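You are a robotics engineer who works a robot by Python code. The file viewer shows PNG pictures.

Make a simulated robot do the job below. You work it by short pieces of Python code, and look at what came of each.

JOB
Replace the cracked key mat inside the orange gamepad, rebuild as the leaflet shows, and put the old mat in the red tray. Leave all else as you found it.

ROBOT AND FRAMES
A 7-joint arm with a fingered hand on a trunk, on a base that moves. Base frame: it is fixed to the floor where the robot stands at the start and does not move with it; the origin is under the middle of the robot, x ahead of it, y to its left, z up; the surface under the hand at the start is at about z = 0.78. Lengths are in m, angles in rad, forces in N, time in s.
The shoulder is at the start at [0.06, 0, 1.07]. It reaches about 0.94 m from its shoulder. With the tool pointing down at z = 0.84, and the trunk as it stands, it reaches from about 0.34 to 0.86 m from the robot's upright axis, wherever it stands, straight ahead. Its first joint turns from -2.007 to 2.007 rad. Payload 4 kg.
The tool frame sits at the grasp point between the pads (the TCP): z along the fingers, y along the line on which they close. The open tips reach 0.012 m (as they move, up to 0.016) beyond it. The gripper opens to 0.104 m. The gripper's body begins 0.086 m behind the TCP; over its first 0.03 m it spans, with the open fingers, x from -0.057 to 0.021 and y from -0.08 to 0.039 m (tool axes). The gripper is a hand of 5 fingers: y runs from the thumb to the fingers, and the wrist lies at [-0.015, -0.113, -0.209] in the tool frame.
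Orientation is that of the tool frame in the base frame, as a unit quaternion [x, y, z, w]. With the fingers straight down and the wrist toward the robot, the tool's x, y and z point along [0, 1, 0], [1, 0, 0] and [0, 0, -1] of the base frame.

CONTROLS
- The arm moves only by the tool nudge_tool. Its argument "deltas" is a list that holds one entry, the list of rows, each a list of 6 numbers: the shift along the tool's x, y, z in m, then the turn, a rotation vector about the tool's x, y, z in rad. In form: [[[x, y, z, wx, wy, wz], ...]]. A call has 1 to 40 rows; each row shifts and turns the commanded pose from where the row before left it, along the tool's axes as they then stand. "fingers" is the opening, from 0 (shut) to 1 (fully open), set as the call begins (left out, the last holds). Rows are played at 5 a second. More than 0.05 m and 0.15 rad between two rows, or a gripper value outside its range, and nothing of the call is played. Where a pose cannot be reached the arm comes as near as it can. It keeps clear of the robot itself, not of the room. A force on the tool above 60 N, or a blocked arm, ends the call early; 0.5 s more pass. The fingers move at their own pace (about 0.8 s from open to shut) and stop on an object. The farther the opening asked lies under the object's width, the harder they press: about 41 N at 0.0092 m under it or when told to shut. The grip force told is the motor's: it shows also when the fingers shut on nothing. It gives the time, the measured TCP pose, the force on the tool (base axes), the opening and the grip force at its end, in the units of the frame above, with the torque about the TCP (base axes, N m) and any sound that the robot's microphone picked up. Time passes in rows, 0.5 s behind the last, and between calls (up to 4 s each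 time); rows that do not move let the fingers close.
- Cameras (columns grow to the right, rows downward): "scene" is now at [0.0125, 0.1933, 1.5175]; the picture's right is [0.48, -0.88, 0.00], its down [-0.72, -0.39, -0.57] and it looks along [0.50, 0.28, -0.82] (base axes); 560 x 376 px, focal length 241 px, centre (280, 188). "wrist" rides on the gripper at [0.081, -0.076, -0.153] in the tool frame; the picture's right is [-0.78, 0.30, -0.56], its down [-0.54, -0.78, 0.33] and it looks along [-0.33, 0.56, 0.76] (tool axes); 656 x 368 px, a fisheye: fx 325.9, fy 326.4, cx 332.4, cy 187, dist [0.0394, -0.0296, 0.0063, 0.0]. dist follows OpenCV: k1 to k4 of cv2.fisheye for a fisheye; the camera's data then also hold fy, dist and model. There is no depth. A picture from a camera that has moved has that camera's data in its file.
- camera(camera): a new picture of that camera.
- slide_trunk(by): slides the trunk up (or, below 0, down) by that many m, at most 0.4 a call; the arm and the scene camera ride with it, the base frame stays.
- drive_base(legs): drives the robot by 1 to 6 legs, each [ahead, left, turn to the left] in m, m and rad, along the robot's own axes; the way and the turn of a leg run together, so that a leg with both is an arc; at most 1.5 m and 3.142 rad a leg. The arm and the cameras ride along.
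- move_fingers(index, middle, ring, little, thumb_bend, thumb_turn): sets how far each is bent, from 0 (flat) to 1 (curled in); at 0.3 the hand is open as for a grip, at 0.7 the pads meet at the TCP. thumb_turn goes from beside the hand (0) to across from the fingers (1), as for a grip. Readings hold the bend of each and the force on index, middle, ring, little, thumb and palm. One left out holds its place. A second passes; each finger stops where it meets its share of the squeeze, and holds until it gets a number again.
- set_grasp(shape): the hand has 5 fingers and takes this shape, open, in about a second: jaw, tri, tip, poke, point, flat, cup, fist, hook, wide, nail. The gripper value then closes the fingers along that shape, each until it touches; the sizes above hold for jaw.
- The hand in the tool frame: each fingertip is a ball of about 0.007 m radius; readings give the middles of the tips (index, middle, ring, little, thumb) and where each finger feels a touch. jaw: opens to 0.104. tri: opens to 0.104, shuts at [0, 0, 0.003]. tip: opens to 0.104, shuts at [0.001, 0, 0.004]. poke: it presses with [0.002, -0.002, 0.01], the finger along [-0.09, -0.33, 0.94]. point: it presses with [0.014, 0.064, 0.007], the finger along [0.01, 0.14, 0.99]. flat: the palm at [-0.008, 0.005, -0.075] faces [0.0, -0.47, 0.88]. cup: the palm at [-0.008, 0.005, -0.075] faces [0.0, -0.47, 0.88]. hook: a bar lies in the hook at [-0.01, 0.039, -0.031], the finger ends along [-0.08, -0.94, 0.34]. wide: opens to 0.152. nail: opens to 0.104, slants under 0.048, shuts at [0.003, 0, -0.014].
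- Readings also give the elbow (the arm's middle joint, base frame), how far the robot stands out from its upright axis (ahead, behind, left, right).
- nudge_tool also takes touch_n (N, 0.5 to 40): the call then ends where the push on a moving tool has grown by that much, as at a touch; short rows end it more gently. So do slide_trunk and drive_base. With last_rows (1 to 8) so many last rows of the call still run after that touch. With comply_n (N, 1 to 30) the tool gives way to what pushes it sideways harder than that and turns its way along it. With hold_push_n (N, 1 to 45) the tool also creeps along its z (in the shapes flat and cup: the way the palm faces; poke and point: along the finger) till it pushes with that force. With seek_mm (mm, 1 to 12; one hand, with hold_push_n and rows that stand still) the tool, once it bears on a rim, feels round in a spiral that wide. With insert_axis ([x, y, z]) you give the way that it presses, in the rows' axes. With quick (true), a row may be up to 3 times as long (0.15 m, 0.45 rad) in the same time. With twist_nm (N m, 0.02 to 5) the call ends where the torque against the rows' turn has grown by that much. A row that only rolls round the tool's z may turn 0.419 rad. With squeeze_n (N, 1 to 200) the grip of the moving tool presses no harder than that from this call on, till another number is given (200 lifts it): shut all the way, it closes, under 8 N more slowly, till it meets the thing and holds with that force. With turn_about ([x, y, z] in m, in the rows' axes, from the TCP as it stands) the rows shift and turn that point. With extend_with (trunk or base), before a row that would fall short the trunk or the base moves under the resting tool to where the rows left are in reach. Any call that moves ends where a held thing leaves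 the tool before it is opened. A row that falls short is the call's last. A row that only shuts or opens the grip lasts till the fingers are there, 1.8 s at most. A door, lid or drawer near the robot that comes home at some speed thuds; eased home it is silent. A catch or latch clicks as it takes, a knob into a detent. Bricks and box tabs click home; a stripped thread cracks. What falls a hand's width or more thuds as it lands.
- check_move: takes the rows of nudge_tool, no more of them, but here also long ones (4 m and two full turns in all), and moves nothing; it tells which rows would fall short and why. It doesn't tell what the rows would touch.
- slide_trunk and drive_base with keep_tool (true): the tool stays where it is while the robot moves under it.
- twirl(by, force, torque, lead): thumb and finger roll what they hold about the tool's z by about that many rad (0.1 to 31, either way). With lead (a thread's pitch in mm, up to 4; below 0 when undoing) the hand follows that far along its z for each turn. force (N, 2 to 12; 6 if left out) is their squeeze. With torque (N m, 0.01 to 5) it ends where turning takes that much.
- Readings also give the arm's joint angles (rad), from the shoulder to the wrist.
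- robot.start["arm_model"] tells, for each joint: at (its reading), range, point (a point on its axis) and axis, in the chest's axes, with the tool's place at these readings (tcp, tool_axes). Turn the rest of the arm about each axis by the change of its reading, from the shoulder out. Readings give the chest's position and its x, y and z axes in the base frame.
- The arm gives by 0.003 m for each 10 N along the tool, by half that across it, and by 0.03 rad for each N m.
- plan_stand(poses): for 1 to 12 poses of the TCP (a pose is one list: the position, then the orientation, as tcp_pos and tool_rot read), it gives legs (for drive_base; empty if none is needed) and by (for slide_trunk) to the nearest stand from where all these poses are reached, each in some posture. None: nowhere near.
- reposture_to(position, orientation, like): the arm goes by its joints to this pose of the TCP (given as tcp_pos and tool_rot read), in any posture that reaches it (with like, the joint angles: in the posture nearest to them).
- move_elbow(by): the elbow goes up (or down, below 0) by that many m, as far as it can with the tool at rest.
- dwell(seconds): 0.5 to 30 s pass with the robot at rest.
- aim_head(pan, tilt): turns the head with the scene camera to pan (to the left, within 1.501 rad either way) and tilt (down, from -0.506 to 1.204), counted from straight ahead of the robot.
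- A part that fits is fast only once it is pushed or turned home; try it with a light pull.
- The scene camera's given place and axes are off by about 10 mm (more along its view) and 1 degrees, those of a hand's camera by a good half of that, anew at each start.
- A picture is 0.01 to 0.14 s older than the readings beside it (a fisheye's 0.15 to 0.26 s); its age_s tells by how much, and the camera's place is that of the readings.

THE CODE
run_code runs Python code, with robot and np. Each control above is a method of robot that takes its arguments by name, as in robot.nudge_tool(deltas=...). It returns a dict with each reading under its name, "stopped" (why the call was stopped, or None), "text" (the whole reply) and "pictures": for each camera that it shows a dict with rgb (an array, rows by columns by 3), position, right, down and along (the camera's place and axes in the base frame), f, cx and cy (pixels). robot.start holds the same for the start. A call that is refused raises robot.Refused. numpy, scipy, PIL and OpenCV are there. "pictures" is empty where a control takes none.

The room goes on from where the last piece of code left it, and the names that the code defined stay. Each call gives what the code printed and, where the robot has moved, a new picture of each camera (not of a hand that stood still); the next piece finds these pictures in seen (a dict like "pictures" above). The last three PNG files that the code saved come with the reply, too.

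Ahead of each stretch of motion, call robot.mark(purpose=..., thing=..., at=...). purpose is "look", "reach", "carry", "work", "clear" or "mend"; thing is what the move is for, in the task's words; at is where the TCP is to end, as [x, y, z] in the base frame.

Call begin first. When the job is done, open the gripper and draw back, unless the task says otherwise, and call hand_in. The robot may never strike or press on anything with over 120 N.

Request:
begin()

```text
The code runs in /workdir/runs/start0.
time: 0.0
tcp_pos: [0.4844, 0.1413, 0.9535]
tool_rot: [0.707, 0.707, 0.0, 0.0]
wrist_force: [0.5, 0.4, -0.4]
wrist_torque: [-0.03, -0.01, 0.03]
finger_gap: 0.1035
grip_force: 0.0
shape: jaw
bend: [0.3, 0.3, 0.3, 0.3, 0.3, 0.97]
finger forces: [0.0, 0.1, 0.0, 0.1, 0.0, 0.0]
fingertips: [[0.006, 0.058, 0.0023], [-0.0111, 0.0592, 0.0042], [-0.0279, 0.0593, 0.0005], [-0.0424, 0.0574, -0.0195], [-0.0008, -0.0594, 0.0015]]
joint angles: [-0.291, 0.244, 0.101, 2.105, -0.96, 0.309, 1.241]
elbow: [0.1398, 0.023, 1.412]
trunk travel left (down, up): [-0.65, 0.34]
robot x, y, heading: [-0.0021, -0.001, -0.001]
stands out: [0.56, 0.276, 0.277, 0.276]
chest position: [0.0019, 0.0012, 1.0708]
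chest axes: [[1.0, 0.0, -0.001], [0.0, 1.0, -0.001], [0.001, 0.001, 1.0]]
head pan, tilt: [0.501, 0.956]
at 0 s; pictures: scene, wrist
```

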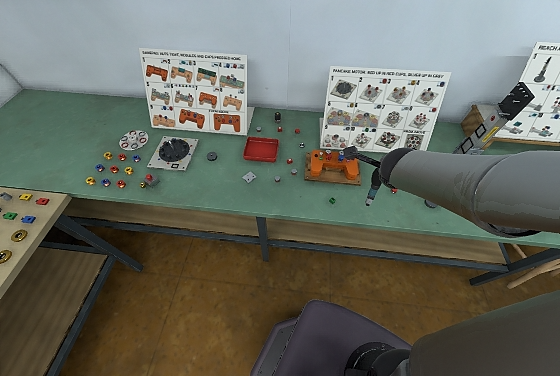

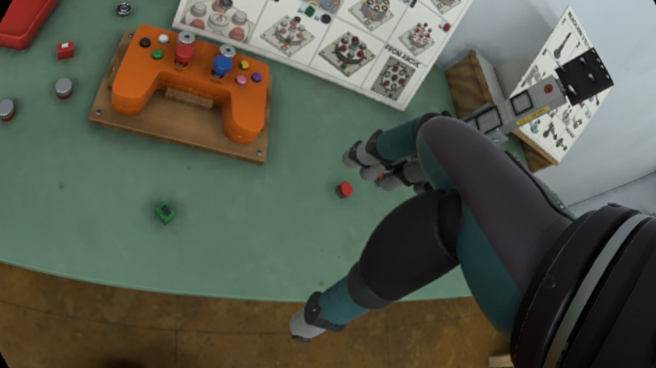

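```python
import cv2, numpy as np
from PIL import Image
print(robot.start.keys())
for k,v in robot.start.items():
    if k not in('pictures','text'): print(k,v)
for c,p in robot.start['pictures'].items():
    print(c,{k:(v if k!='rgb' else v.shape) for k,v in p.items()})
def crop(p,x0,y0,x1,y1,s,name):
    im=p['rgb'] if isinstance(p,dict) else p
    im=im[y0:y1,x0:x1]
    im=cv2.resize(im,None,fx=s,fy=s,interpolation=cv2.INTER_CUBIC)
    Image.fromarray(im).save(name)
S0=robot.start['pictures']['scene'];W0=robot.start['pictures']['wrist']
crop(S0,130,40,260,145,9,'a.png')
crop(S0,80,90,400,220,4,'b.png')
crop(W0,0,0,330,240,4,'c.png')
```

```text
dict_keys(['stopped', 'text', 'time', 'tcp_pos', 'tool_rot', 'wrist_force', 'wrist_torque', 'finger_gap', 'grip_force', 'shape', 'bend', 'finger forces', 'fingertips', 'joint angles', 'elbow', 'trunk travel left (down, up)', 'robot x, y, heading', 'stands out', 'chest position', 'chest axes', 'head pan, tilt', 'pictures', 'arm_model'])
stopped None
time 0.0
tcp_pos [0.4844, 0.1413, 0.9535]
tool_rot [0.707, 0.707, 0.0, 0.0]
wrist_force [0.5, 0.4, -0.4]
wrist_torque [-0.03, -0.01, 0.03]
finger_gap 0.1035
grip_force 0.0
shape jaw
bend [0.3, 0.3, 0.3, 0.3, 0.3, 0.97]
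finger forces [0.0, 0.1, 0.0, 0.1, 0.0, 0.0]
fingertips [[0.006, 0.058, 0.0023], [-0.0111, 0.0592, 0.0042], [-0.0279, 0.0593, 0.0005], [-0.0424, 0.0574, -0.0195], [-0.0008, -0.0594, 0.0015]]
joint angles [-0.291, 0.244, 0.101, 2.105, -0.96, 0.309, 1.241]
elbow [0.1398, 0.023, 1.412]
trunk travel left (down, up) [-0.65, 0.34]
robot x, y, heading [-0.0021, -0.001, -0.001]
stands out [0.56, 0.276, 0.277, 0.276]
chest position [0.0019, 0.0012, 1.0708]
chest axes [[1.0, 0.0, -0.001], [0.0, 1.0, -0.001], [0.001, 0.001, 1.0]]
head pan, tilt [0.501, 0.956]
arm_model {'at': [-0.29217, 0.2447, 0.10158, 2.10504, -0.96028, 0.3084, 1.24058], 'range': [[-1.95477, 1.95477], [-0.31416, 2.70526], [-2.56563, 2.56563], [0.03491, 2.6529], [-2.86234, 2.86234], [-2.00713, 2.00713], [-3.00197, 3.00197]], 'point': [[0.059, -0.001, -0.0998], [0.0589, -0.0011, 0.0002], [0.0832, 0.0061, 0.1021], [0.1398, 0.023, 0.3398], [0.2129, 0.0553, 0.2614], [0.3684, 0.1238, 0.0947], [0.4106, 0.1239, 0.0388]], 'axis': [[0.001, 0.001, -1.0], [-0.288, 0.9576, 0.0007], [0.231, 0.0688, 0.9705], [-0.3807, 0.9243, 0.0251], [0.653, 0.288, -0.7005], [-0.7547, 0.3248, -0.57], [0.603, 0.0011, -0.7978]], 'slides': [False, False, False, False, False, False, False], 'tcp': [0.4821, 0.1391, -0.1144], 'tool_axes': [[-0.0002, 1.0, 0.0012], [1.0, 0.0002, 0.0015], [0.0015, 0.0012, -1.0]]}
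scene {'position': array([0.0125, 0.1933, 1.5175]), 'right': array([ 4.809e-01, -8.768e-01,  4.000e-04]), 'down': array([-0.7174, -0.3938, -0.5747]), 'along': array([ 0.504 ,  0.2761, -0.8184]), 'f': 241.0, 'cx': 280.0, 'cy': 188.0, 'age_s': 0.045, 'rgb': (376, 560, 3)}
wrist {'position': array([0.4074, 0.2231, 1.108 ]), 'right': array([ 0.2972, -0.7761,  0.5563]), 'down': array([-0.7775, -0.5348, -0.3308]), 'along': array([ 0.5543, -0.3342, -0.7623]), 'f': 325.9, 'cx': 332.4, 'cy': 187.0, 'fy': 326.4, 'dist': array([ 0.0394, -0.0296,  0.0063,  0.    ]), 'model': 'fisheye', 'age_s': 0.213, 'rgb': (368, 656, 3)}
at 0 s; pictures: a.png, b.png, c.png
```

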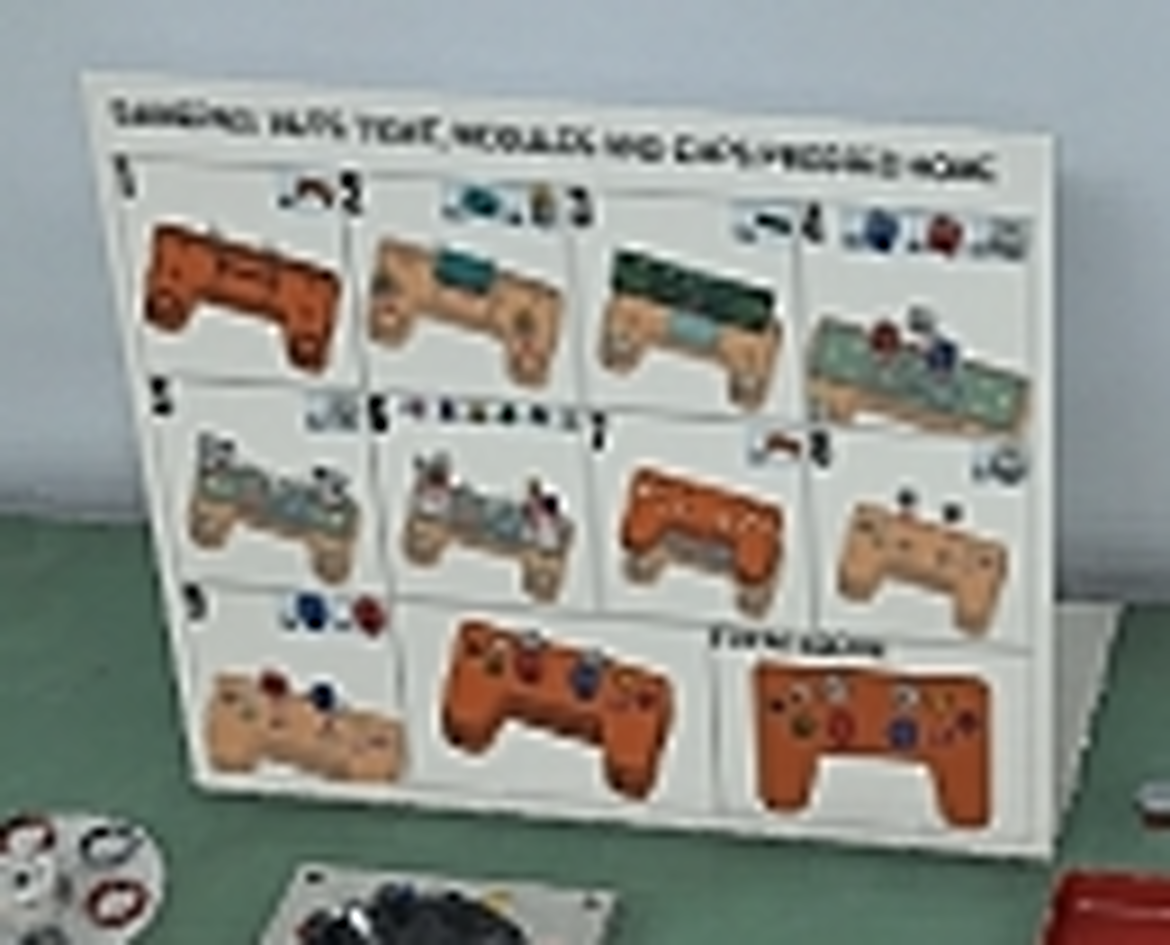

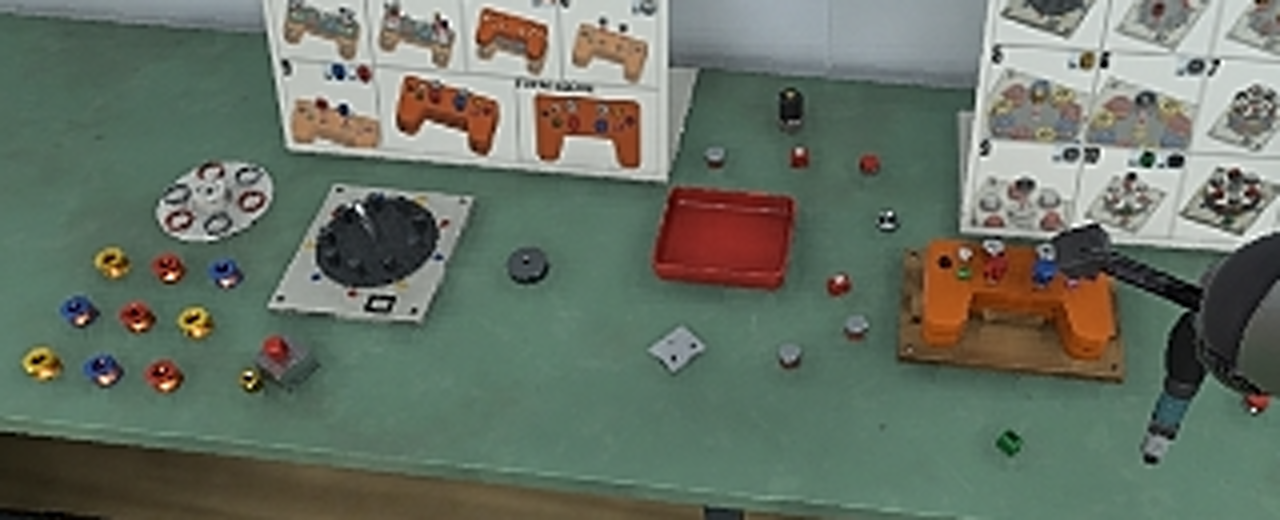

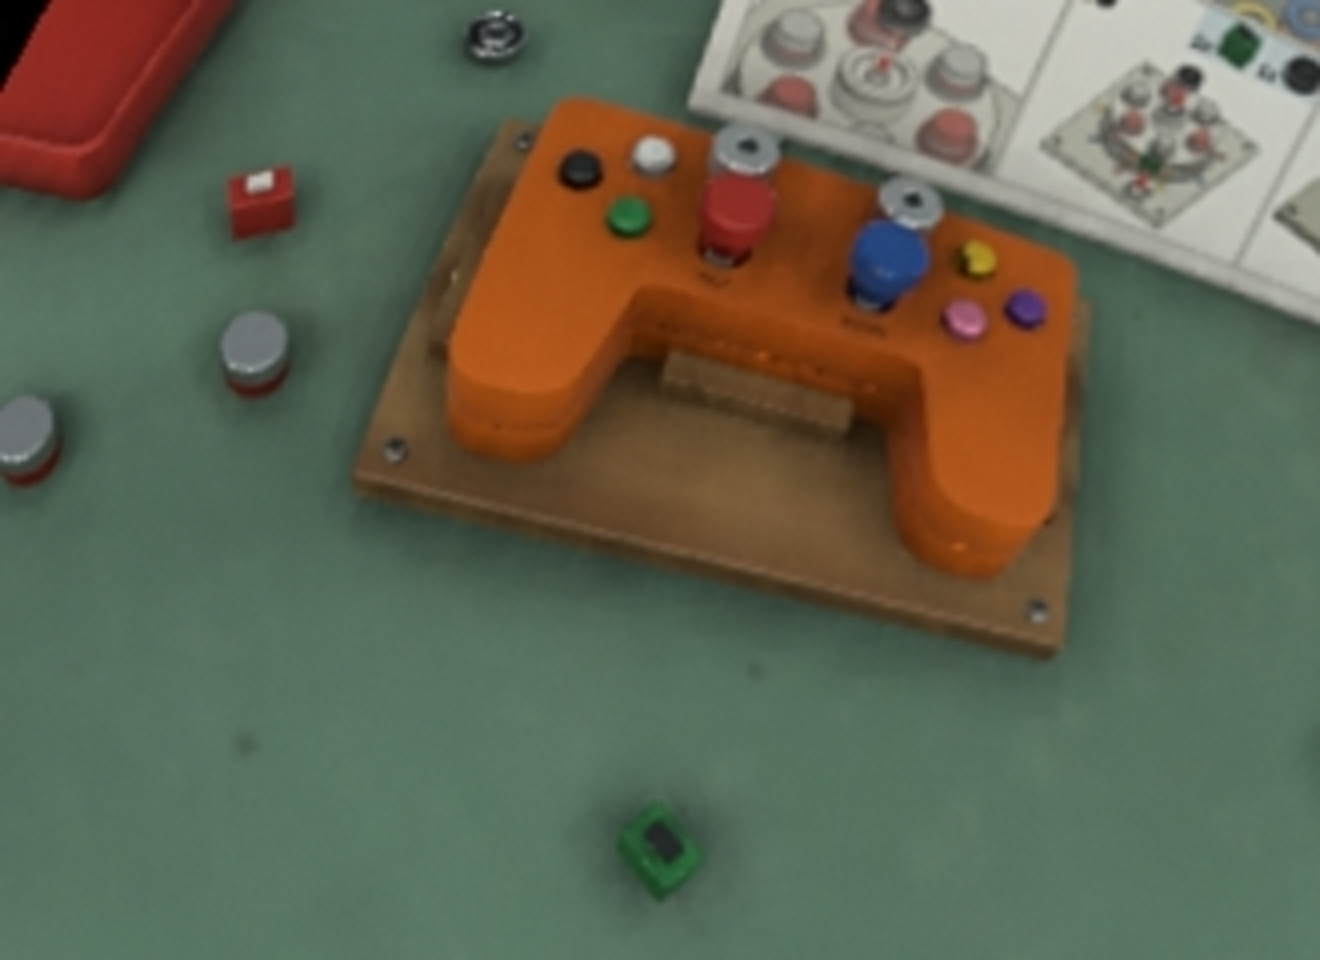

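```python
from scipy.spatial.transform import Rotation as Rot
np.set_printoptions(precision=4,suppress=True)
def camR(p): return np.stack([p['right'],p['down'],p['along']],1)
def ray(p,u,v):
    if p.get('model')=='fisheye':
        K=np.array([[p['f'],0,p['cx']],[0,p['fy'],p['cy']],[0,0,1.]])
        x=(u-p['cx'])/p['f'];y=(v-p['cy'])/p['fy'];td=np.hypot(x,y);t=td;k=p['dist']
        for i in range(20):
            f=t*(1+k[0]*t**2+k[1]*t**4+k[2]*t**6)-td
            t-=f/(1+3*k[0]*t**2+5*k[1]*t**4+7*k[2]*t**6)
        d=np.array([x/max(td,1e-9)*np.sin(t),y/max(td,1e-9)*np.sin(t),np.cos(t)])
    else:
        d=np.array([(u-p['cx'])/p['f'],(v-p['cy'])/p['f'],1.]);d/=np.linalg.norm(d)
    return camR(p)@d
def onz(p,u,v,z):
    d=ray(p,u,v);return p['position']+d*(z-p['position'][2])/d[2]
def proj(p,X):
    X=np.asarray(X,float);c=(X-p['position'])@camR(p)
    if p.get('model')=='fisheye':
        r=np.hypot(c[...,0],c[...,1]);t=np.arctan2(r,c[...,2]);k=p['dist']
        td=t*(1+k[0]*t**2+k[1]*t**4+k[2]*t**6);s=td/np.maximum(r,1e-12)
        return np.stack([p['cx']+p['f']*c[...,0]*s,p['cy']+p['fy']*c[...,1]*s],-1)
    return np.stack([p['cx']+p['f']*c[...,0]/c[...,2],p['cy']+p['f']*c[...,1]/c[...,2]],-1)
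def tri(obs):
    A=np.zeros((3,3));b=np.zeros(3)
    for p,u,v in obs:
        d=ray(p,u,v);M=np.eye(3)-np.outer(d,d);A+=M;b+=M@p['position']
    X=np.linalg.solve(A,b)
    return X,[np.round(proj(p,X)-[u,v],2) for p,u,v in obs]
def ortho(p,x0,x1,y0,y1,z,res,name=None,grid=0.01):
    # top view: up = +x, left = +y
    xs=np.arange(x1,x0,-res);ys=np.arange(y1,y0,-res)
    X=np.stack([np.repeat(xs[:,None],len(ys),1),np.repeat(ys[None],len(xs),0),np.full((len(xs),len(ys)),z)],-1)
    uv=proj(p,X).astype(np.float32)
    im=cv2.remap(p['rgb'],uv[...,0],uv[...,1],cv2.INTER_CUBIC)
    im=np.clip(im,0,255).astype(np.uint8).copy()
    if grid:
        for g in np.arange(np.ceil(x0/grid)*grid,x1,grid):
            r=int(round((x1-g)/res));cv2.line(im,(0,r),(12,r),(255,255,0),1);cv2.putText(im,'%.3f'%g,(14,r+4),0,0.35,(255,255,0),1)
        for g in np.arange(np.ceil(y0/grid)*grid,y1,grid):
            c=int(round((y1-g)/res));cv2.line(im,(c,0),(c,12),(255,255,0),1);cv2.putText(im,'%.3f'%g,(c-16,24),0,0.35,(255,255,0),1)
    if name: Image.fromarray(im).save(name)
    return im
def avg(cam,n=8):
    ps=[robot.camera(camera=cam)['pictures'][cam] for i in range(n)]
    p=dict(ps[-1]);p['rgb']=np.clip(np.mean([q['rgb'].astype(float) for q in ps],0)+.5,0,255).astype(np.uint8);return p
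S1=avg('scene');W1=avg('wrist')
for n,(u,v) in dict(mat=(249,177),tray=(261,150),pad=(332,160),leafL=(152,127),leafR=(247,135),green=(332,201)).items(): print(n,onz(S1,u,v,0.78))
print(onz(W1,165,212,0.785))
ortho(S1,0.35,0.85,-0.1,0.9,0.78,0.0007,'a.png',0.05)
ortho(W1,0.42,0.72,0.1,0.5,0.81,0.0003,'b.png',0.02)
crop(S1,130,40,260,145,9,'c.png')
```

```text
mat [0.4546 0.5721 0.78  ]
tray [0.5994 0.606  0.78  ]
pad [0.6907 0.3235 0.78  ]
leafL [0.4838 1.1152 0.78  ]
leafR [0.6475 0.7078 0.78  ]
green [0.5066 0.2503 0.78  ]
[0.5022 0.2394 0.785 ]
at 0 s; pictures: a.png, b.png, c.png
```

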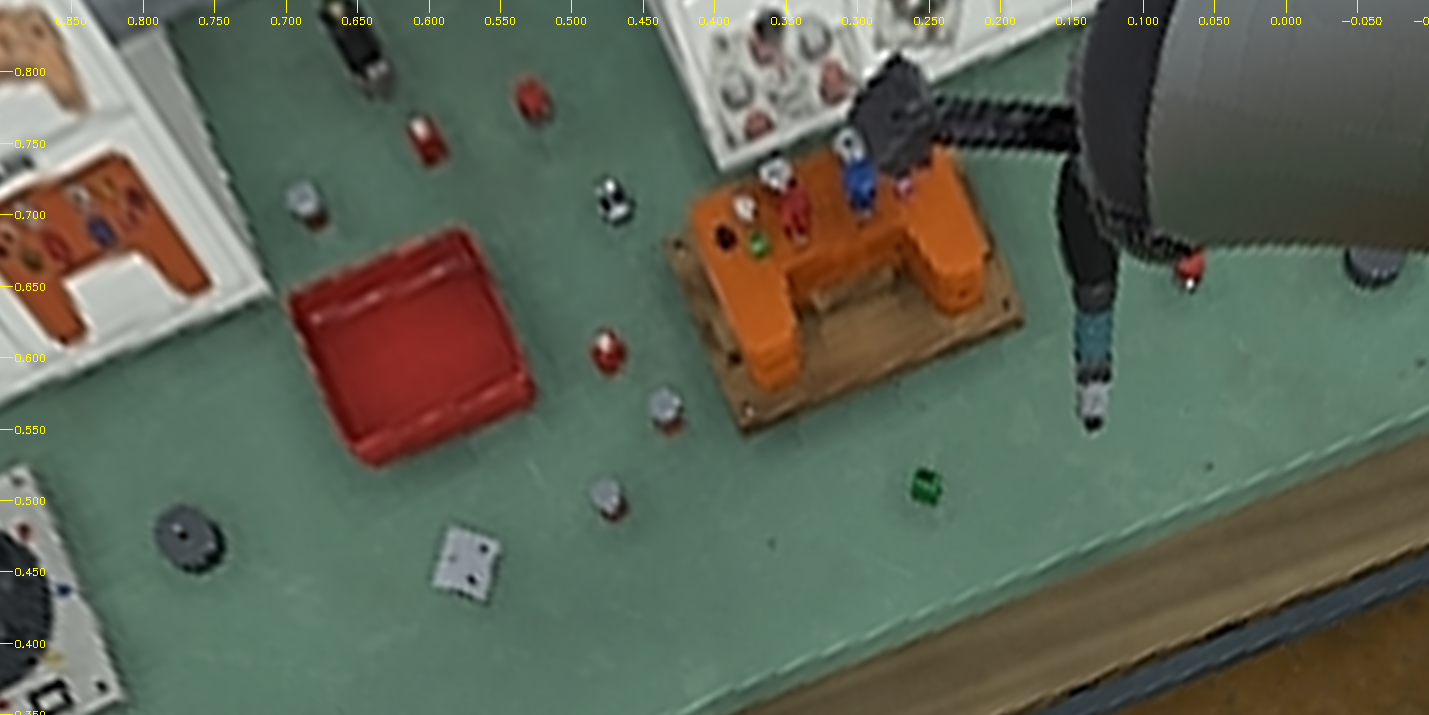

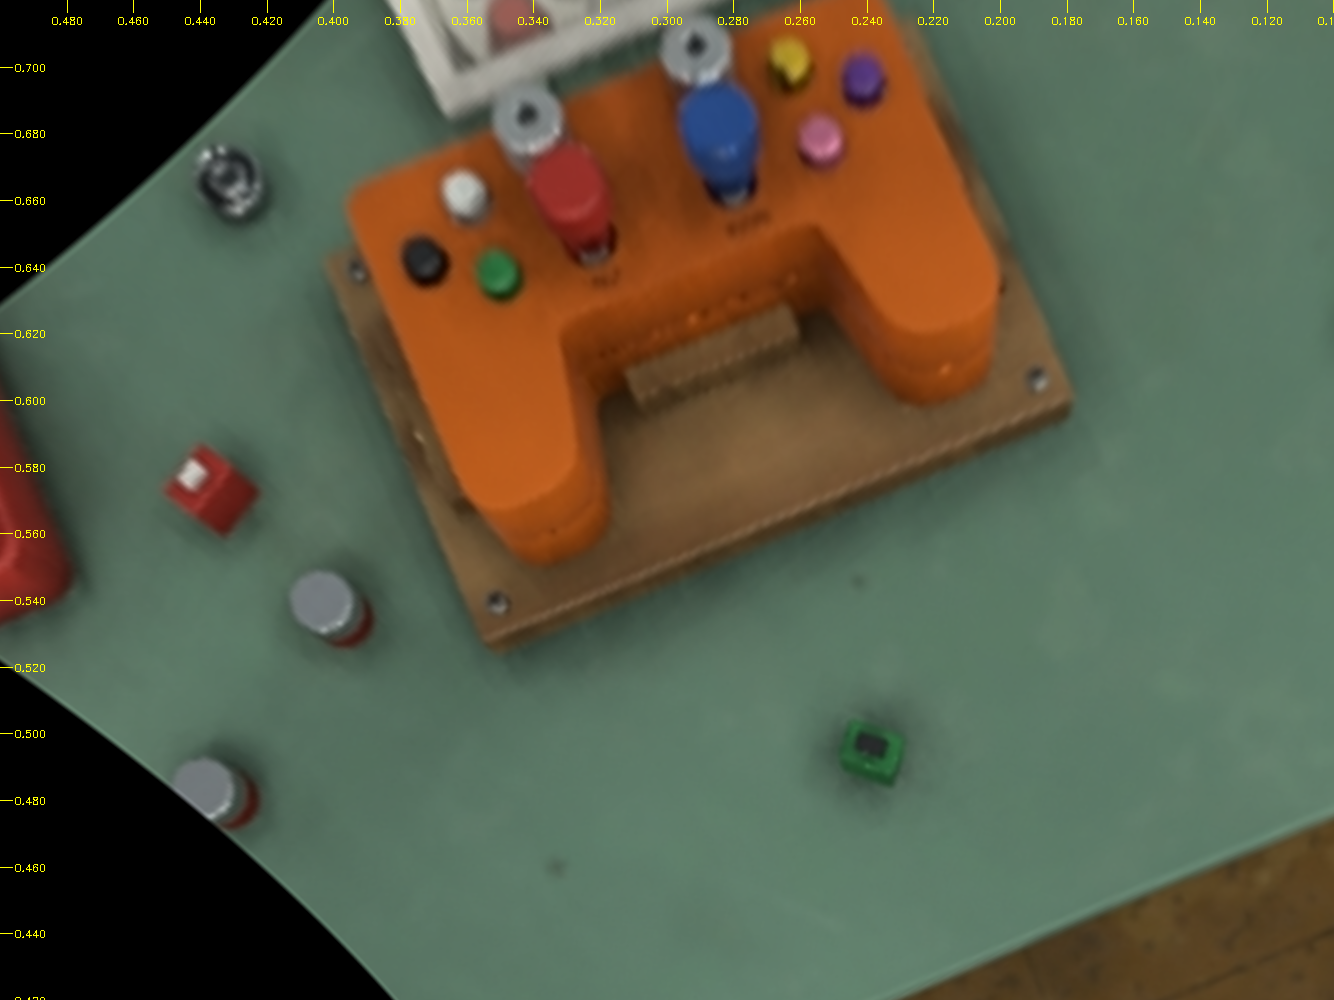

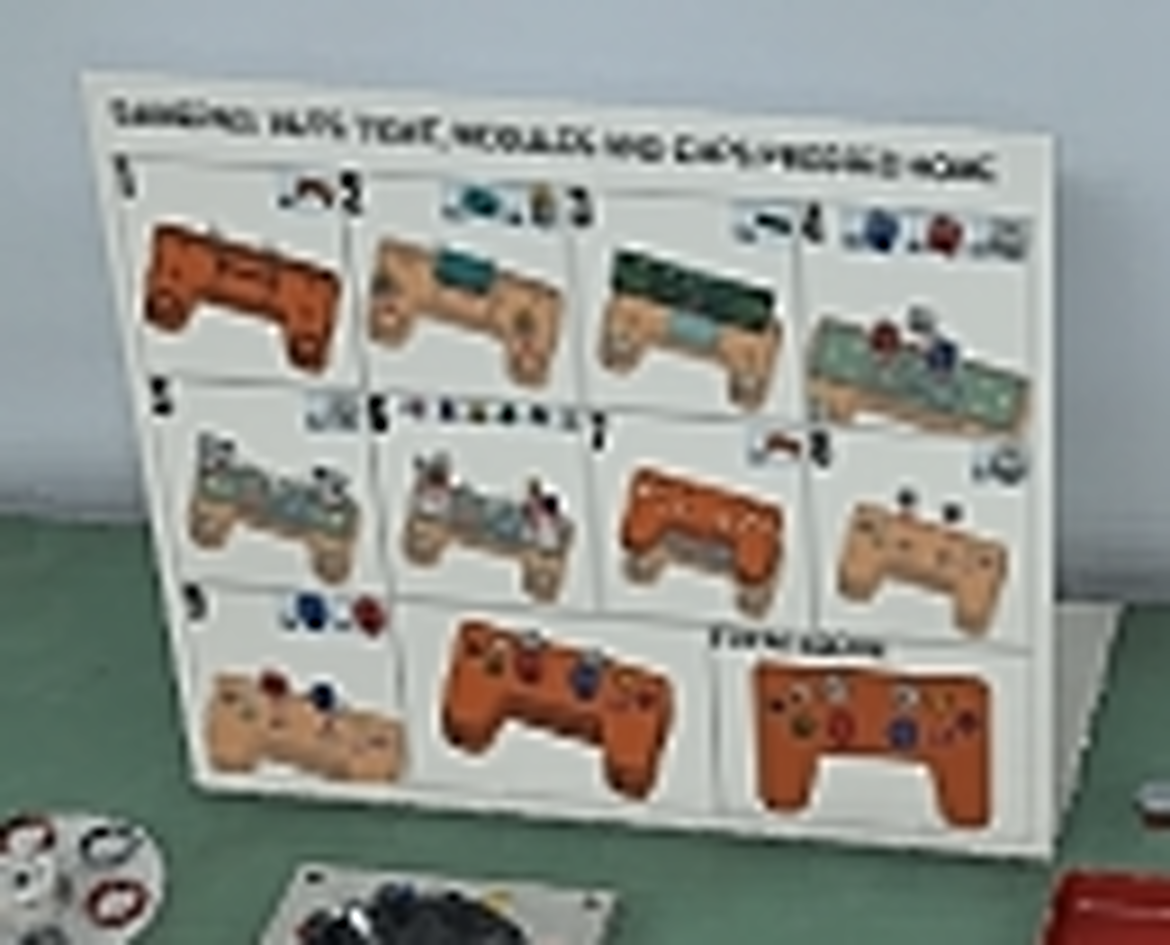

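```python
def show(p,x0,y0,x1,y1,s,name,step=10,pts=None,gamma=1.0):
    im=p['rgb'] if isinstance(p,dict) else p
    x0=max(0,int(x0));y0=max(0,int(y0));x1=min(im.shape[1],int(x1));y1=min(im.shape[0],int(y1))
    im=cv2.resize(im[y0:y1,x0:x1],None,fx=s,fy=s,interpolation=cv2.INTER_CUBIC).copy()
    if gamma!=1: im=(255*(im/255.)**gamma).astype(np.uint8)
    for u in range(int(np.ceil(x0/step)*step),x1,step):
        c=int((u-x0+.5)*s);cv2.line(im,(c,0),(c,8),(255,255,0),1);cv2.putText(im,str(u),(c-12,20),0,0.38,(255,255,0),1)
    for v in range(int(np.ceil(y0/step)*step),y1,step):
        r=int((v-y0+.5)*s);cv2.line(im,(0,r),(8,r),(255,255,0),1);cv2.putText(im,str(v),(10,r+4),0,0.38,(255,255,0),1)
    if pts is not None:
        for q in np.reshape(pts,(-1,2)):
            cv2.circle(im,(int(round((q[0]-x0+.5)*s)),int(round((q[1]-y0+.5)*s))),1,(0,255,255),-1)
    if name: Image.fromarray(im).save(name)
    return im
show(S1,295,135,375,195,16,'a.png',5)
show(W1,80,10,290,170,6,'b.png',10)
show(S1,300,30,560,240,5,'c.png',10)
```

```text
at 0 s; pictures: a.png, b.png, c.png
```

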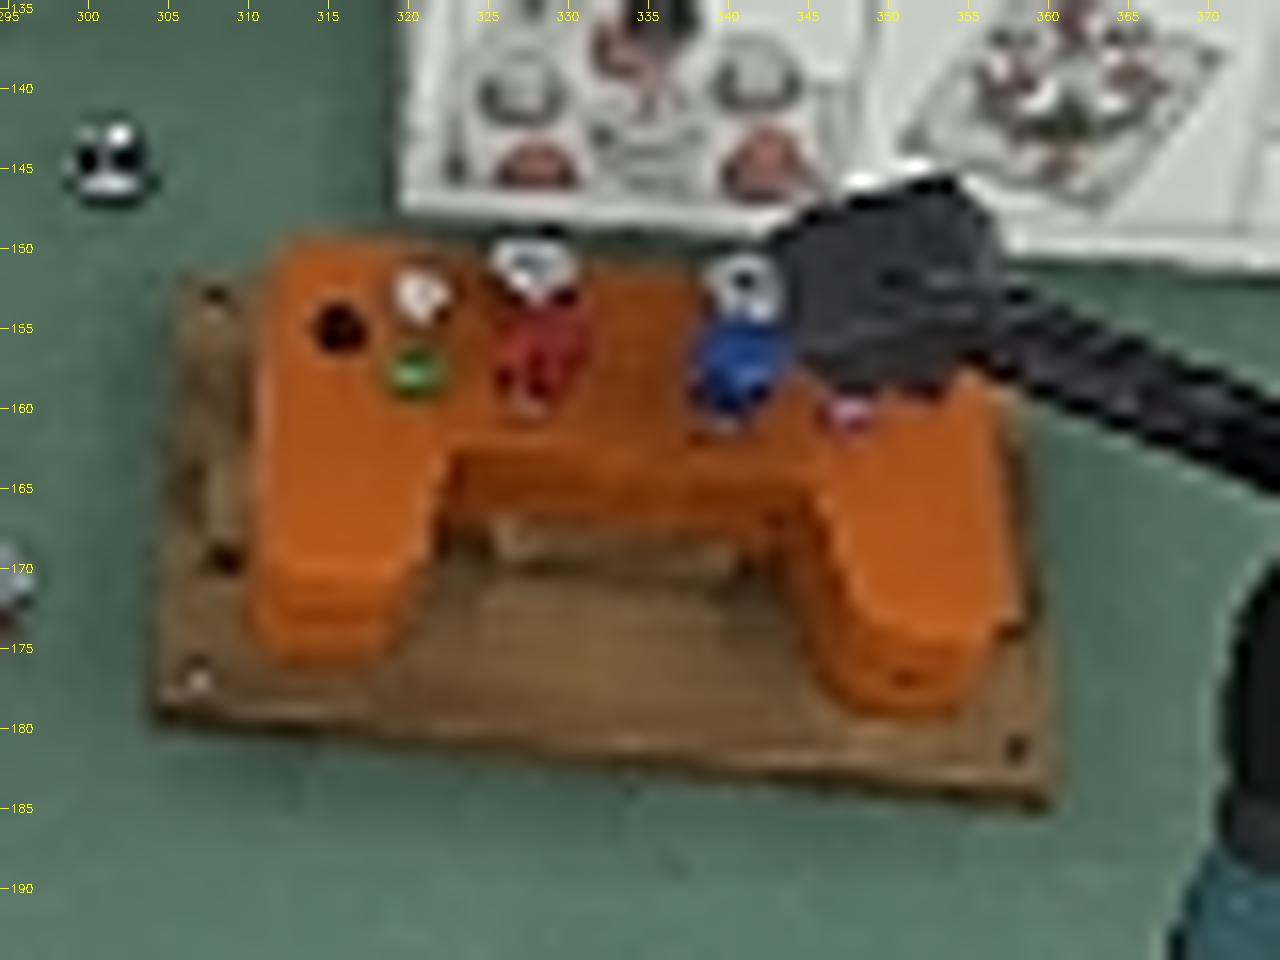

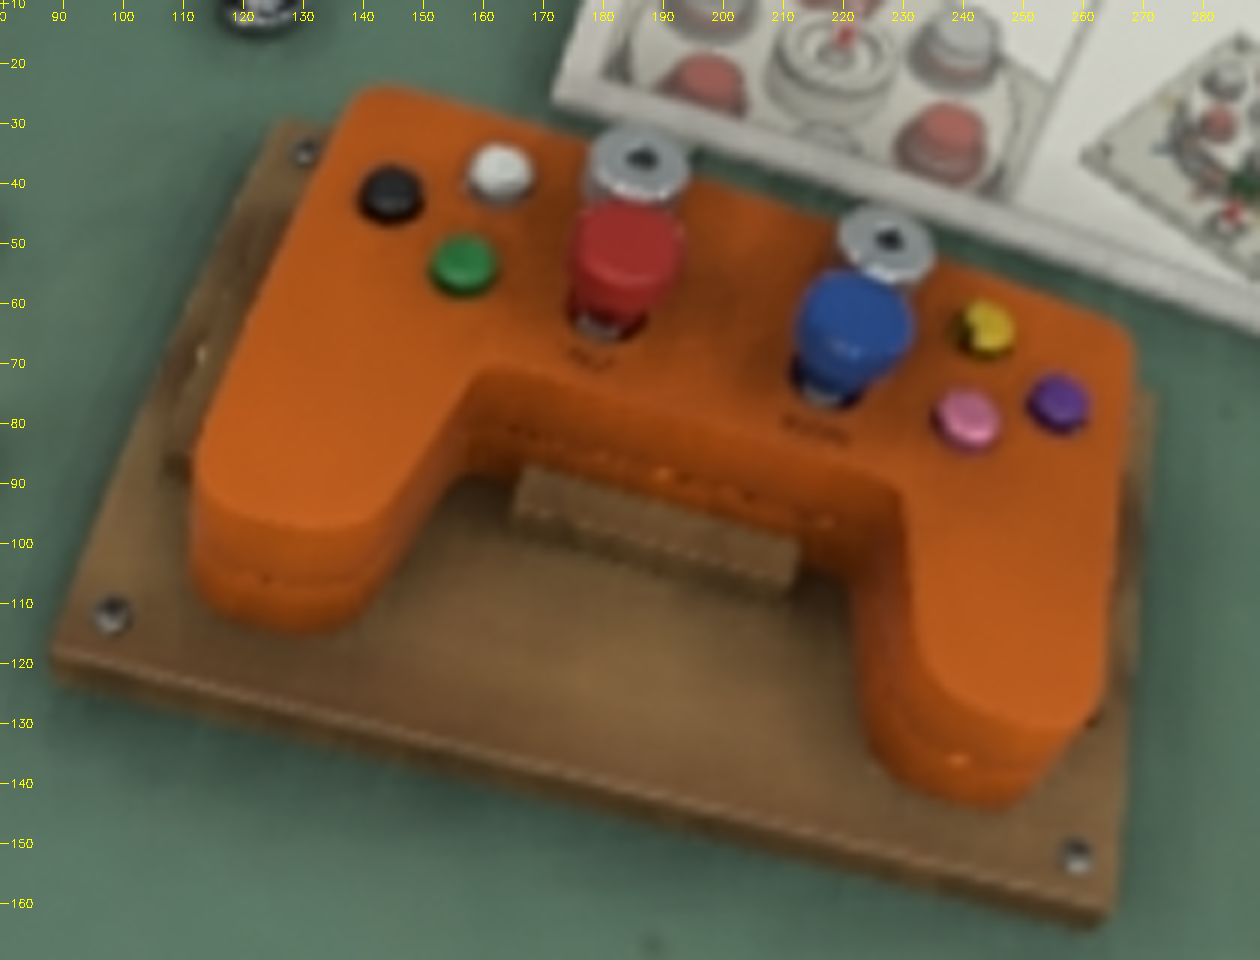

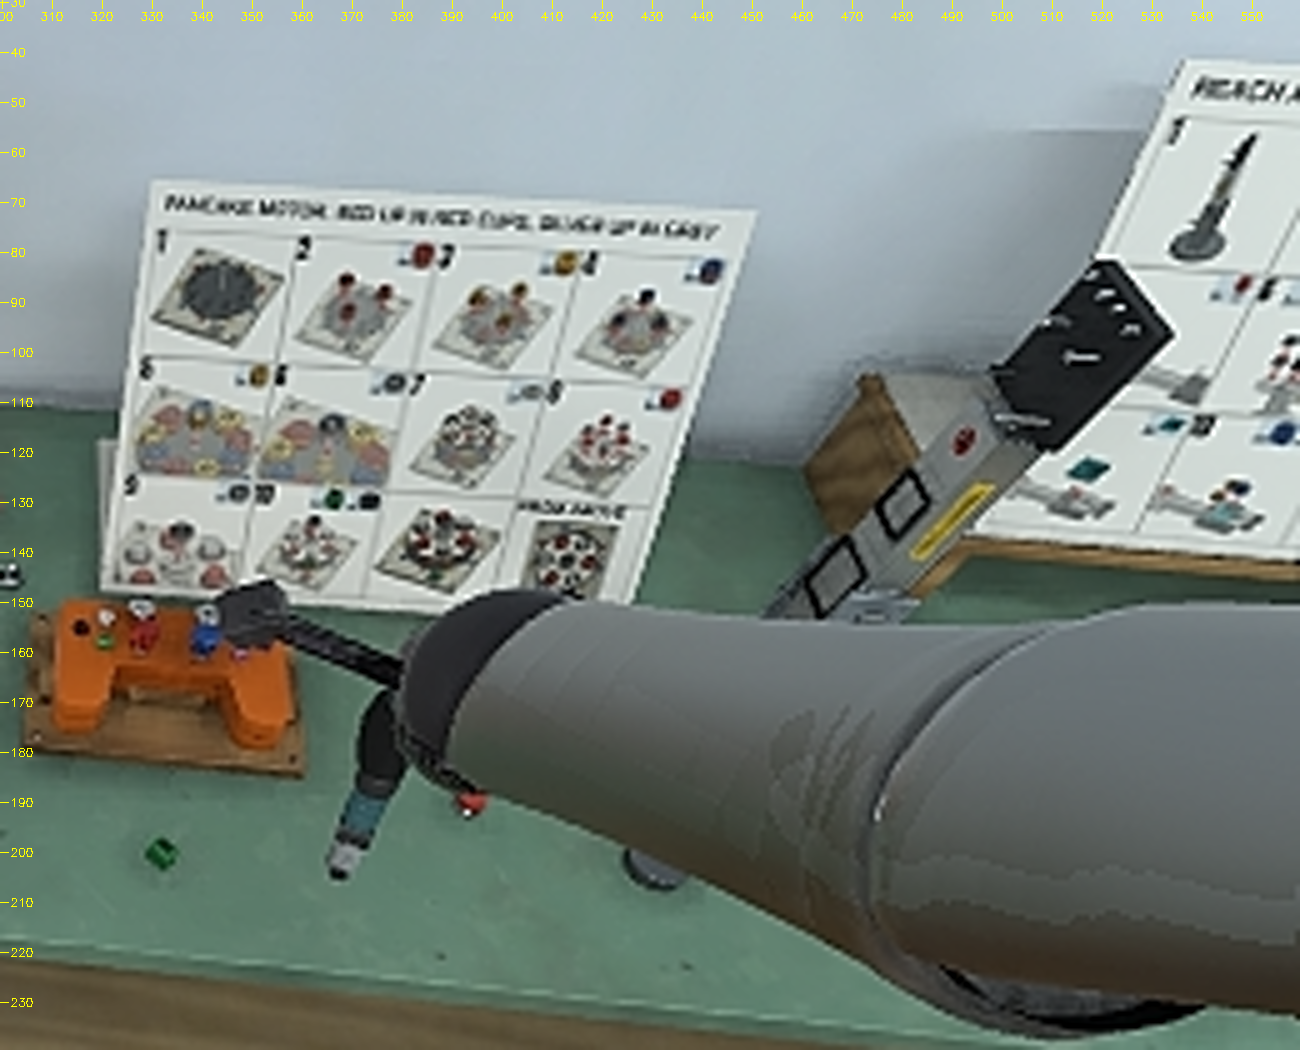

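```python
from scipy.optimize import least_squares
bl=onz(S1,319.5,148,0.78);br=onz(S1,426,153,0.78);print(bl,br,np.linalg.norm(bl-br))
for z in (0.92,0.95,0.98,1.0):
    a=onz(S1,330,65.5,z);b=onz(S1,451,71.5,z);print(z,a,b,np.linalg.norm(a-b))
s1=onz(W1,98,112,0.788);s2=onz(W1,259,152,0.788);s3=onz(W1,130.5,35,0.788);print(s1,s2,s3,np.degrees(np.arctan2(*(s2-s1)[[1,0]])),np.degrees(np.arctan2(*(s3-s1)[[1,0]])))
print(onz(S1,307,177,0.788),onz(S1,358,181.2,0.788),onz(S1,308,153.2,0.788))
print('leaf wrist',onz(W1,172,26,0.78),onz(W1,404,109,0.78))
for n,a,b in [('black',(315.7,155),(144.7,41)),('white',(320.8,152.7),(163,37.5)),('green',(320.3,157.5),(156.8,53)),('nutL',(327.8,151),(186.5,36)),('nutR',(341,152.2),(227.8,49.5)),('pink',(347.4,160.3),(240.8,78.8)),('s1',(307,177),(98,112)),('s2',(358,181.2),(259,152))]:
    print(n,tri([(S1,*a),(W1,*b)]))
AM=robot.start['arm_model']
def fk(q):
    T=np.eye(4)
    for i in range(7):
        R=Rot.from_rotvec(np.array(AM['axis'][i])/np.linalg.norm(AM['axis'][i])*(q[i]-AM['at'][i])).as_matrix();p=np.array(AM['point'][i])
        M=np.eye(4);M[:3,:3]=R;M[:3,3]=p-R@p;T=T@M
    E=np.eye(4);E[:3,:3]=np.array(AM['tool_axes']).T;E[:3,3]=AM['tcp']
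    return T@E
def Rdown(yaw):  # yaw = direction of tool y in base
    y=np.array([np.cos(yaw),np.sin(yaw),0]);z=np.array([0,0,-1.]);return np.stack([np.cross(y,z),y,z],1)
def ik(p,R,stand,q0):
    x,y,h,cz=stand;B=Rot.from_euler('z',h).as_matrix()
    pc=B.T@(np.array(p)-[x,y,cz]);Rc=B.T@R;rg=np.array(AM['range'])
    def f(q):
        T=fk(q);return np.r_[T[:3,3]-pc,0.3*Rot.from_matrix(T[:3,:3]@Rc.T).as_rotvec(),0.002*(q-q0)]
    s=least_squares(f,np.clip(q0,rg[:,0]+1e-3,rg[:,1]-1e-3),bounds=(rg[:,0],rg[:,1]));return s.x,np.linalg.norm(s.fun[:6])
q0=np.array(AM['at'])
for stand in [(0,0,0,1.07),(0.06,0.14,0.38,1.07)]:
  for nm,p in [('cap',(0.65,0.30,0.83)),('mat',(0.455,0.57,0.78)),('tray',(0.58,0.59,0.81)),('front',(0.5,0.33,0.79))]:
    for yaw in (-68,22,112):
        q,e=ik(p,Rdown(np.radians(yaw)),stand,q0);print(stand[:2],nm,yaw,np.round(q,2),round(e,4))
```

```text
[0.7285 0.395  0.78  ] [ 0.9155 -0.0053  0.78  ] 0.4418627806289805
0.92 [1.1122 0.5275 0.92  ] [1.3307 0.0212 0.92  ] 0.5515350078619847
0.95 [1.0569 0.5108 0.95  ] [1.2645 0.0298 0.95  ] 0.5238428735760274
0.98 [1.0017 0.494  0.98  ] [1.1983 0.0384 0.98  ] 0.49615073929007
1.0 [0.9649 0.4828 1.    ] [1.1542 0.0442 1.    ] 0.477689316432765
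[0.5487 0.3605 0.788 ] [0.6214 0.1865 0.788 ] [0.6557 0.4054 0.788 ] -67.332346770827 22.734157151345794
[0.5564 0.3737 0.788 ] [0.6309 0.1964 0.788 ] [0.6707 0.4226 0.788 ]
leaf wrist [0.7139 0.3802 0.78  ] [ 0.8886 -0.0007  0.78  ]
black (array([0.6626, 0.3857, 0.7947]), [array([-0.1 ,  1.58]), array([ 1.44, -4.93])])
white (array([0.6871, 0.374 , 0.791 ]), [array([-0.22,  1.61]), array([ 1.82, -4.8 ])])
green (array([0.6598, 0.3635, 0.7931]), [array([0.05, 1.79]), array([ 1.08, -5.72])])
nutL (array([0.7187, 0.3554, 0.7827]), [array([-0.37,  1.35]), array([ 2.02, -3.74])])
nutR (array([0.856 , 0.3242, 0.6672]), [array([-0.5 ,  0.81]), array([ 1.66, -1.68])])
pink (array([0.5147, 0.2409, 0.9918]), [array([1.66, 1.08]), array([-8.  , -8.63])])
s1 (array([0.5564, 0.3699, 0.7806]), [array([0.7 , 1.55]), array([-1.48, -5.79])])
s2 (array([0.5772, 0.195 , 0.8526]), [array([ 0.4 , -0.09]), array([-1.47,  0.06])])
(0, 0) cap -68 [-0.62  1.32  0.06  0.6  -0.69  1.46  2.  ] 0.0001
(0, 0) cap 22 [-0.26  0.99  0.33  1.33 -0.98  0.31  0.84] 0.0
(0, 0) cap 112 [-0.41  1.39 -0.44  0.49 -2.06 -1.47  1.26] 0.0002
(0, 0) mat -68 [-1.1   1.66  0.27  0.03 -0.77  1.78  2.25] 0.0442
(0, 0) mat 22 [-0.98  1.17  0.14  1.09 -1.02  0.57  1.41] 0.0
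(0, 0) mat 112 [-0.92  1.37 -0.33  0.69 -2.05 -1.04  1.51] 0.0001
(0, 0) tray -68 [-0.98  1.61  0.25  0.03 -0.79  1.64  2.13] 0.1052
(0, 0) tray 22 [-0.84  1.43  0.31  0.45 -0.81  0.79  0.85] 0.0002
(0, 0) tray 112 [-0.72  1.63 -0.7   0.03 -1.8  -1.22  1.76] 0.0476
(0, 0) front -68 [-0.85  1.1  -0.01  1.18 -0.6   1.24  2.34] 0.0001
(0, 0) front 22 [-0.37  0.89  0.39  1.77 -1.95  0.42  1.99] 0.0001
(0, 0) front 112 [-0.52  1.05 -0.13  1.32 -2.18 -1.    1.  ] 0.0001
(0.06, 0.14) cap -68 [-0.2   0.94 -0.19  1.4  -0.61  0.97  2.05] 0.0
(0.06, 0.14) cap 22 [ 0.29  0.76  0.13  1.77 -1.29 -0.05  1.07] 0.0001
(0.06, 0.14) cap 112 [ 0.15  1.09 -0.31  1.12 -2.24 -1.36  0.85] 0.0001
(0.06, 0.14) mat -68 [-0.7   1.14 -0.03  1.15 -0.48  1.33  2.48] 0.0001
(0.06, 0.14) mat 22 [-0.43  0.87  0.2   1.8  -1.82  0.47  2.22] 0.0001
(0.06, 0.14) mat 112 [-0.35  0.98 -0.1   1.51 -2.04 -0.79  1.  ] 0.0001
(0.06, 0.14) tray -68 [-0.52  1.35  0.06  0.59 -0.6   1.57  2.22] 0.0001
(0.06, 0.14) tray 22 [-0.42  0.95 -0.01  1.45 -1.03  0.28  1.35] 0.0
(0.06, 0.14) tray 112 [-0.32  1.19 -0.29  0.97 -2.1  -1.12  1.24] 0.0001
(0.06, 0.14) front -68 [-0.51  0.85 -0.25  1.82 -0.6   0.81  2.37] 0.0
(0.06, 0.14) front 22 [ 0.67  0.89  0.74  2.21 -2.48  0.59  2.1 ] 0.0001
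(0.06, 0.14) front 112 [ 0.1   0.87 -0.16  1.74 -2.19 -0.98  0.62] 0.0
at 0 s; pictures: none, as the robot has not moved
```

```python
from scipy.spatial.transform import Slerp
TH=np.radians(22.7)
EB=np.array([np.cos(TH),np.sin(TH),0]);EL=np.array([-np.sin(TH),np.cos(TH),0]);EZ=np.array([0,0,1.])
def P(b,l,z): return b*EB+l*EL+z*EZ
def BL(p): p=np.asarray(p);return np.array([p@EB,p@EL,p[2]])
ST={'r':robot.start}
def pose(r=None):
    r=r or ST['r'];return np.array(r['tcp_pos'],float),Rot.from_quat(r['tool_rot']).as_matrix()
def rep(r,full=False):
    ST['r']=r;p,R=pose(r)
    yaw=np.degrees(np.arctan2(R[1,1],R[0,1]))
    print('t',r['time'],'bl',BL(p),'yaw %.2f'%yaw,'zax',R[:,2],'F',r['wrist_force'],'T',r['wrist_torque'],'gap',r['finger_gap'],'grip',r['grip_force'],'ff',r['finger forces'],'stop',r['stopped'])
    known=('time','tcp_pos','tool_rot','wrist_force','wrist_torque','finger_gap','grip_force','shape','bend','finger forces','fingertips','joint angles','elbow','trunk travel','robot x','stands out','chest ','head pan')
    for ln in r['text'].split('\n'):
        if full or not ln.startswith(known): print('   ',ln)
    return r
VIEWS={}
def snap(name,n=4):
    p=avg('wrist',n);p['tcp'],p['R']=pose();p['tips']=np.array(ST['r']['fingertips']);VIEWS[name]=p;return p
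W1['tcp'],W1['R']=pose();W1['tips']=np.array(robot.start['fingertips']);VIEWS['start']=W1
t=0.39;d=P(0.10,0.05,0)[:2]
c,s=np.cos(t/2),np.sin(t/2);leg=np.array([[c,s],[-s,c]])@d*(t/2/np.sin(t/2))
robot.mark(purpose='reach',thing='orange gamepad',at=[0.467,0.40,0.9535])
r=rep(robot.drive_base(legs=[[float(leg[0]),float(leg[1]),t]]))
r=rep(robot.set_grasp(shape='tip'),True)
W2=snap('drive');S2=avg('scene',4)
show(W2,0,0,656,368,2,'a.png',50)
show(S2,0,0,560,376,2.5,'b.png',50)
```

```text
t 1.9 bl [0.584  0.1896 0.9539] yaw 22.59 zax [-0.0011 -0.0017 -1.    ] F [-0.6, -0.2, 1.1] T [0.01, 0.0, 0.01] gap 0.1035 grip 0.1 ff [0.0, 0.1, 0.0, 0.0, 0.1, 0.0] stop None
t 2.8 bl [0.5841 0.1897 0.9542] yaw 22.43 zax [-0.0011 -0.0017 -1.    ] F [0.3, 0.0, 0.5] T [-0.04, -0.02, 0.03] gap 0.0979 grip 0.0 ff [0.1, 0.1, 0.0, 0.0, 0.0, 0.1] stop None
    time: 2.8
    tcp_pos: [0.4657, 0.4004, 0.9542]
    tool_rot: [0.556, 0.831, -0.001, 0.0]
    wrist_force: [0.3, 0.0, 0.5]
    wrist_torque: [-0.04, -0.02, 0.03]
    finger_gap: 0.0979
    grip_force: 0.0
    shape: tip
    bend: [0.31, 0.9, 0.92, 0.92, 0.3, 0.97]
    finger forces: [0.1, 0.1, 0.0, 0.0, 0.0, 0.1]
    fingertips: [[-0.0002, 0.0578, 0.0017], [-0.0092, -0.0028, -0.0424], [-0.0252, -0.008, -0.0513], [-0.0371, -0.0087, -0.0539], [-0.0008, -0.0594, 0.0015]]
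    joint angles: [-0.29, 0.244, 0.103, 2.103, -0.956, 0.311, 1.236]
    elbow: [0.1937, 0.1595, 1.4115]
    trunk travel left (down, up): [-0.65, 0.34]
    robot x, y, heading: [0.0703, 0.0859, 0.392]
    stands out: [0.551, 0.276, 0.277, 0.276]
    chest position: [0.0724, 0.0862, 1.07]
    chest axes: [[0.9242, 0.382, -0.001], [-0.382, 0.9242, -0.001], [0.0005, 0.0013, 1.0]]
    head pan, tilt: [0.501, 0.956]
at 7 s; pictures: scene, wrist, a.png, b.png
```

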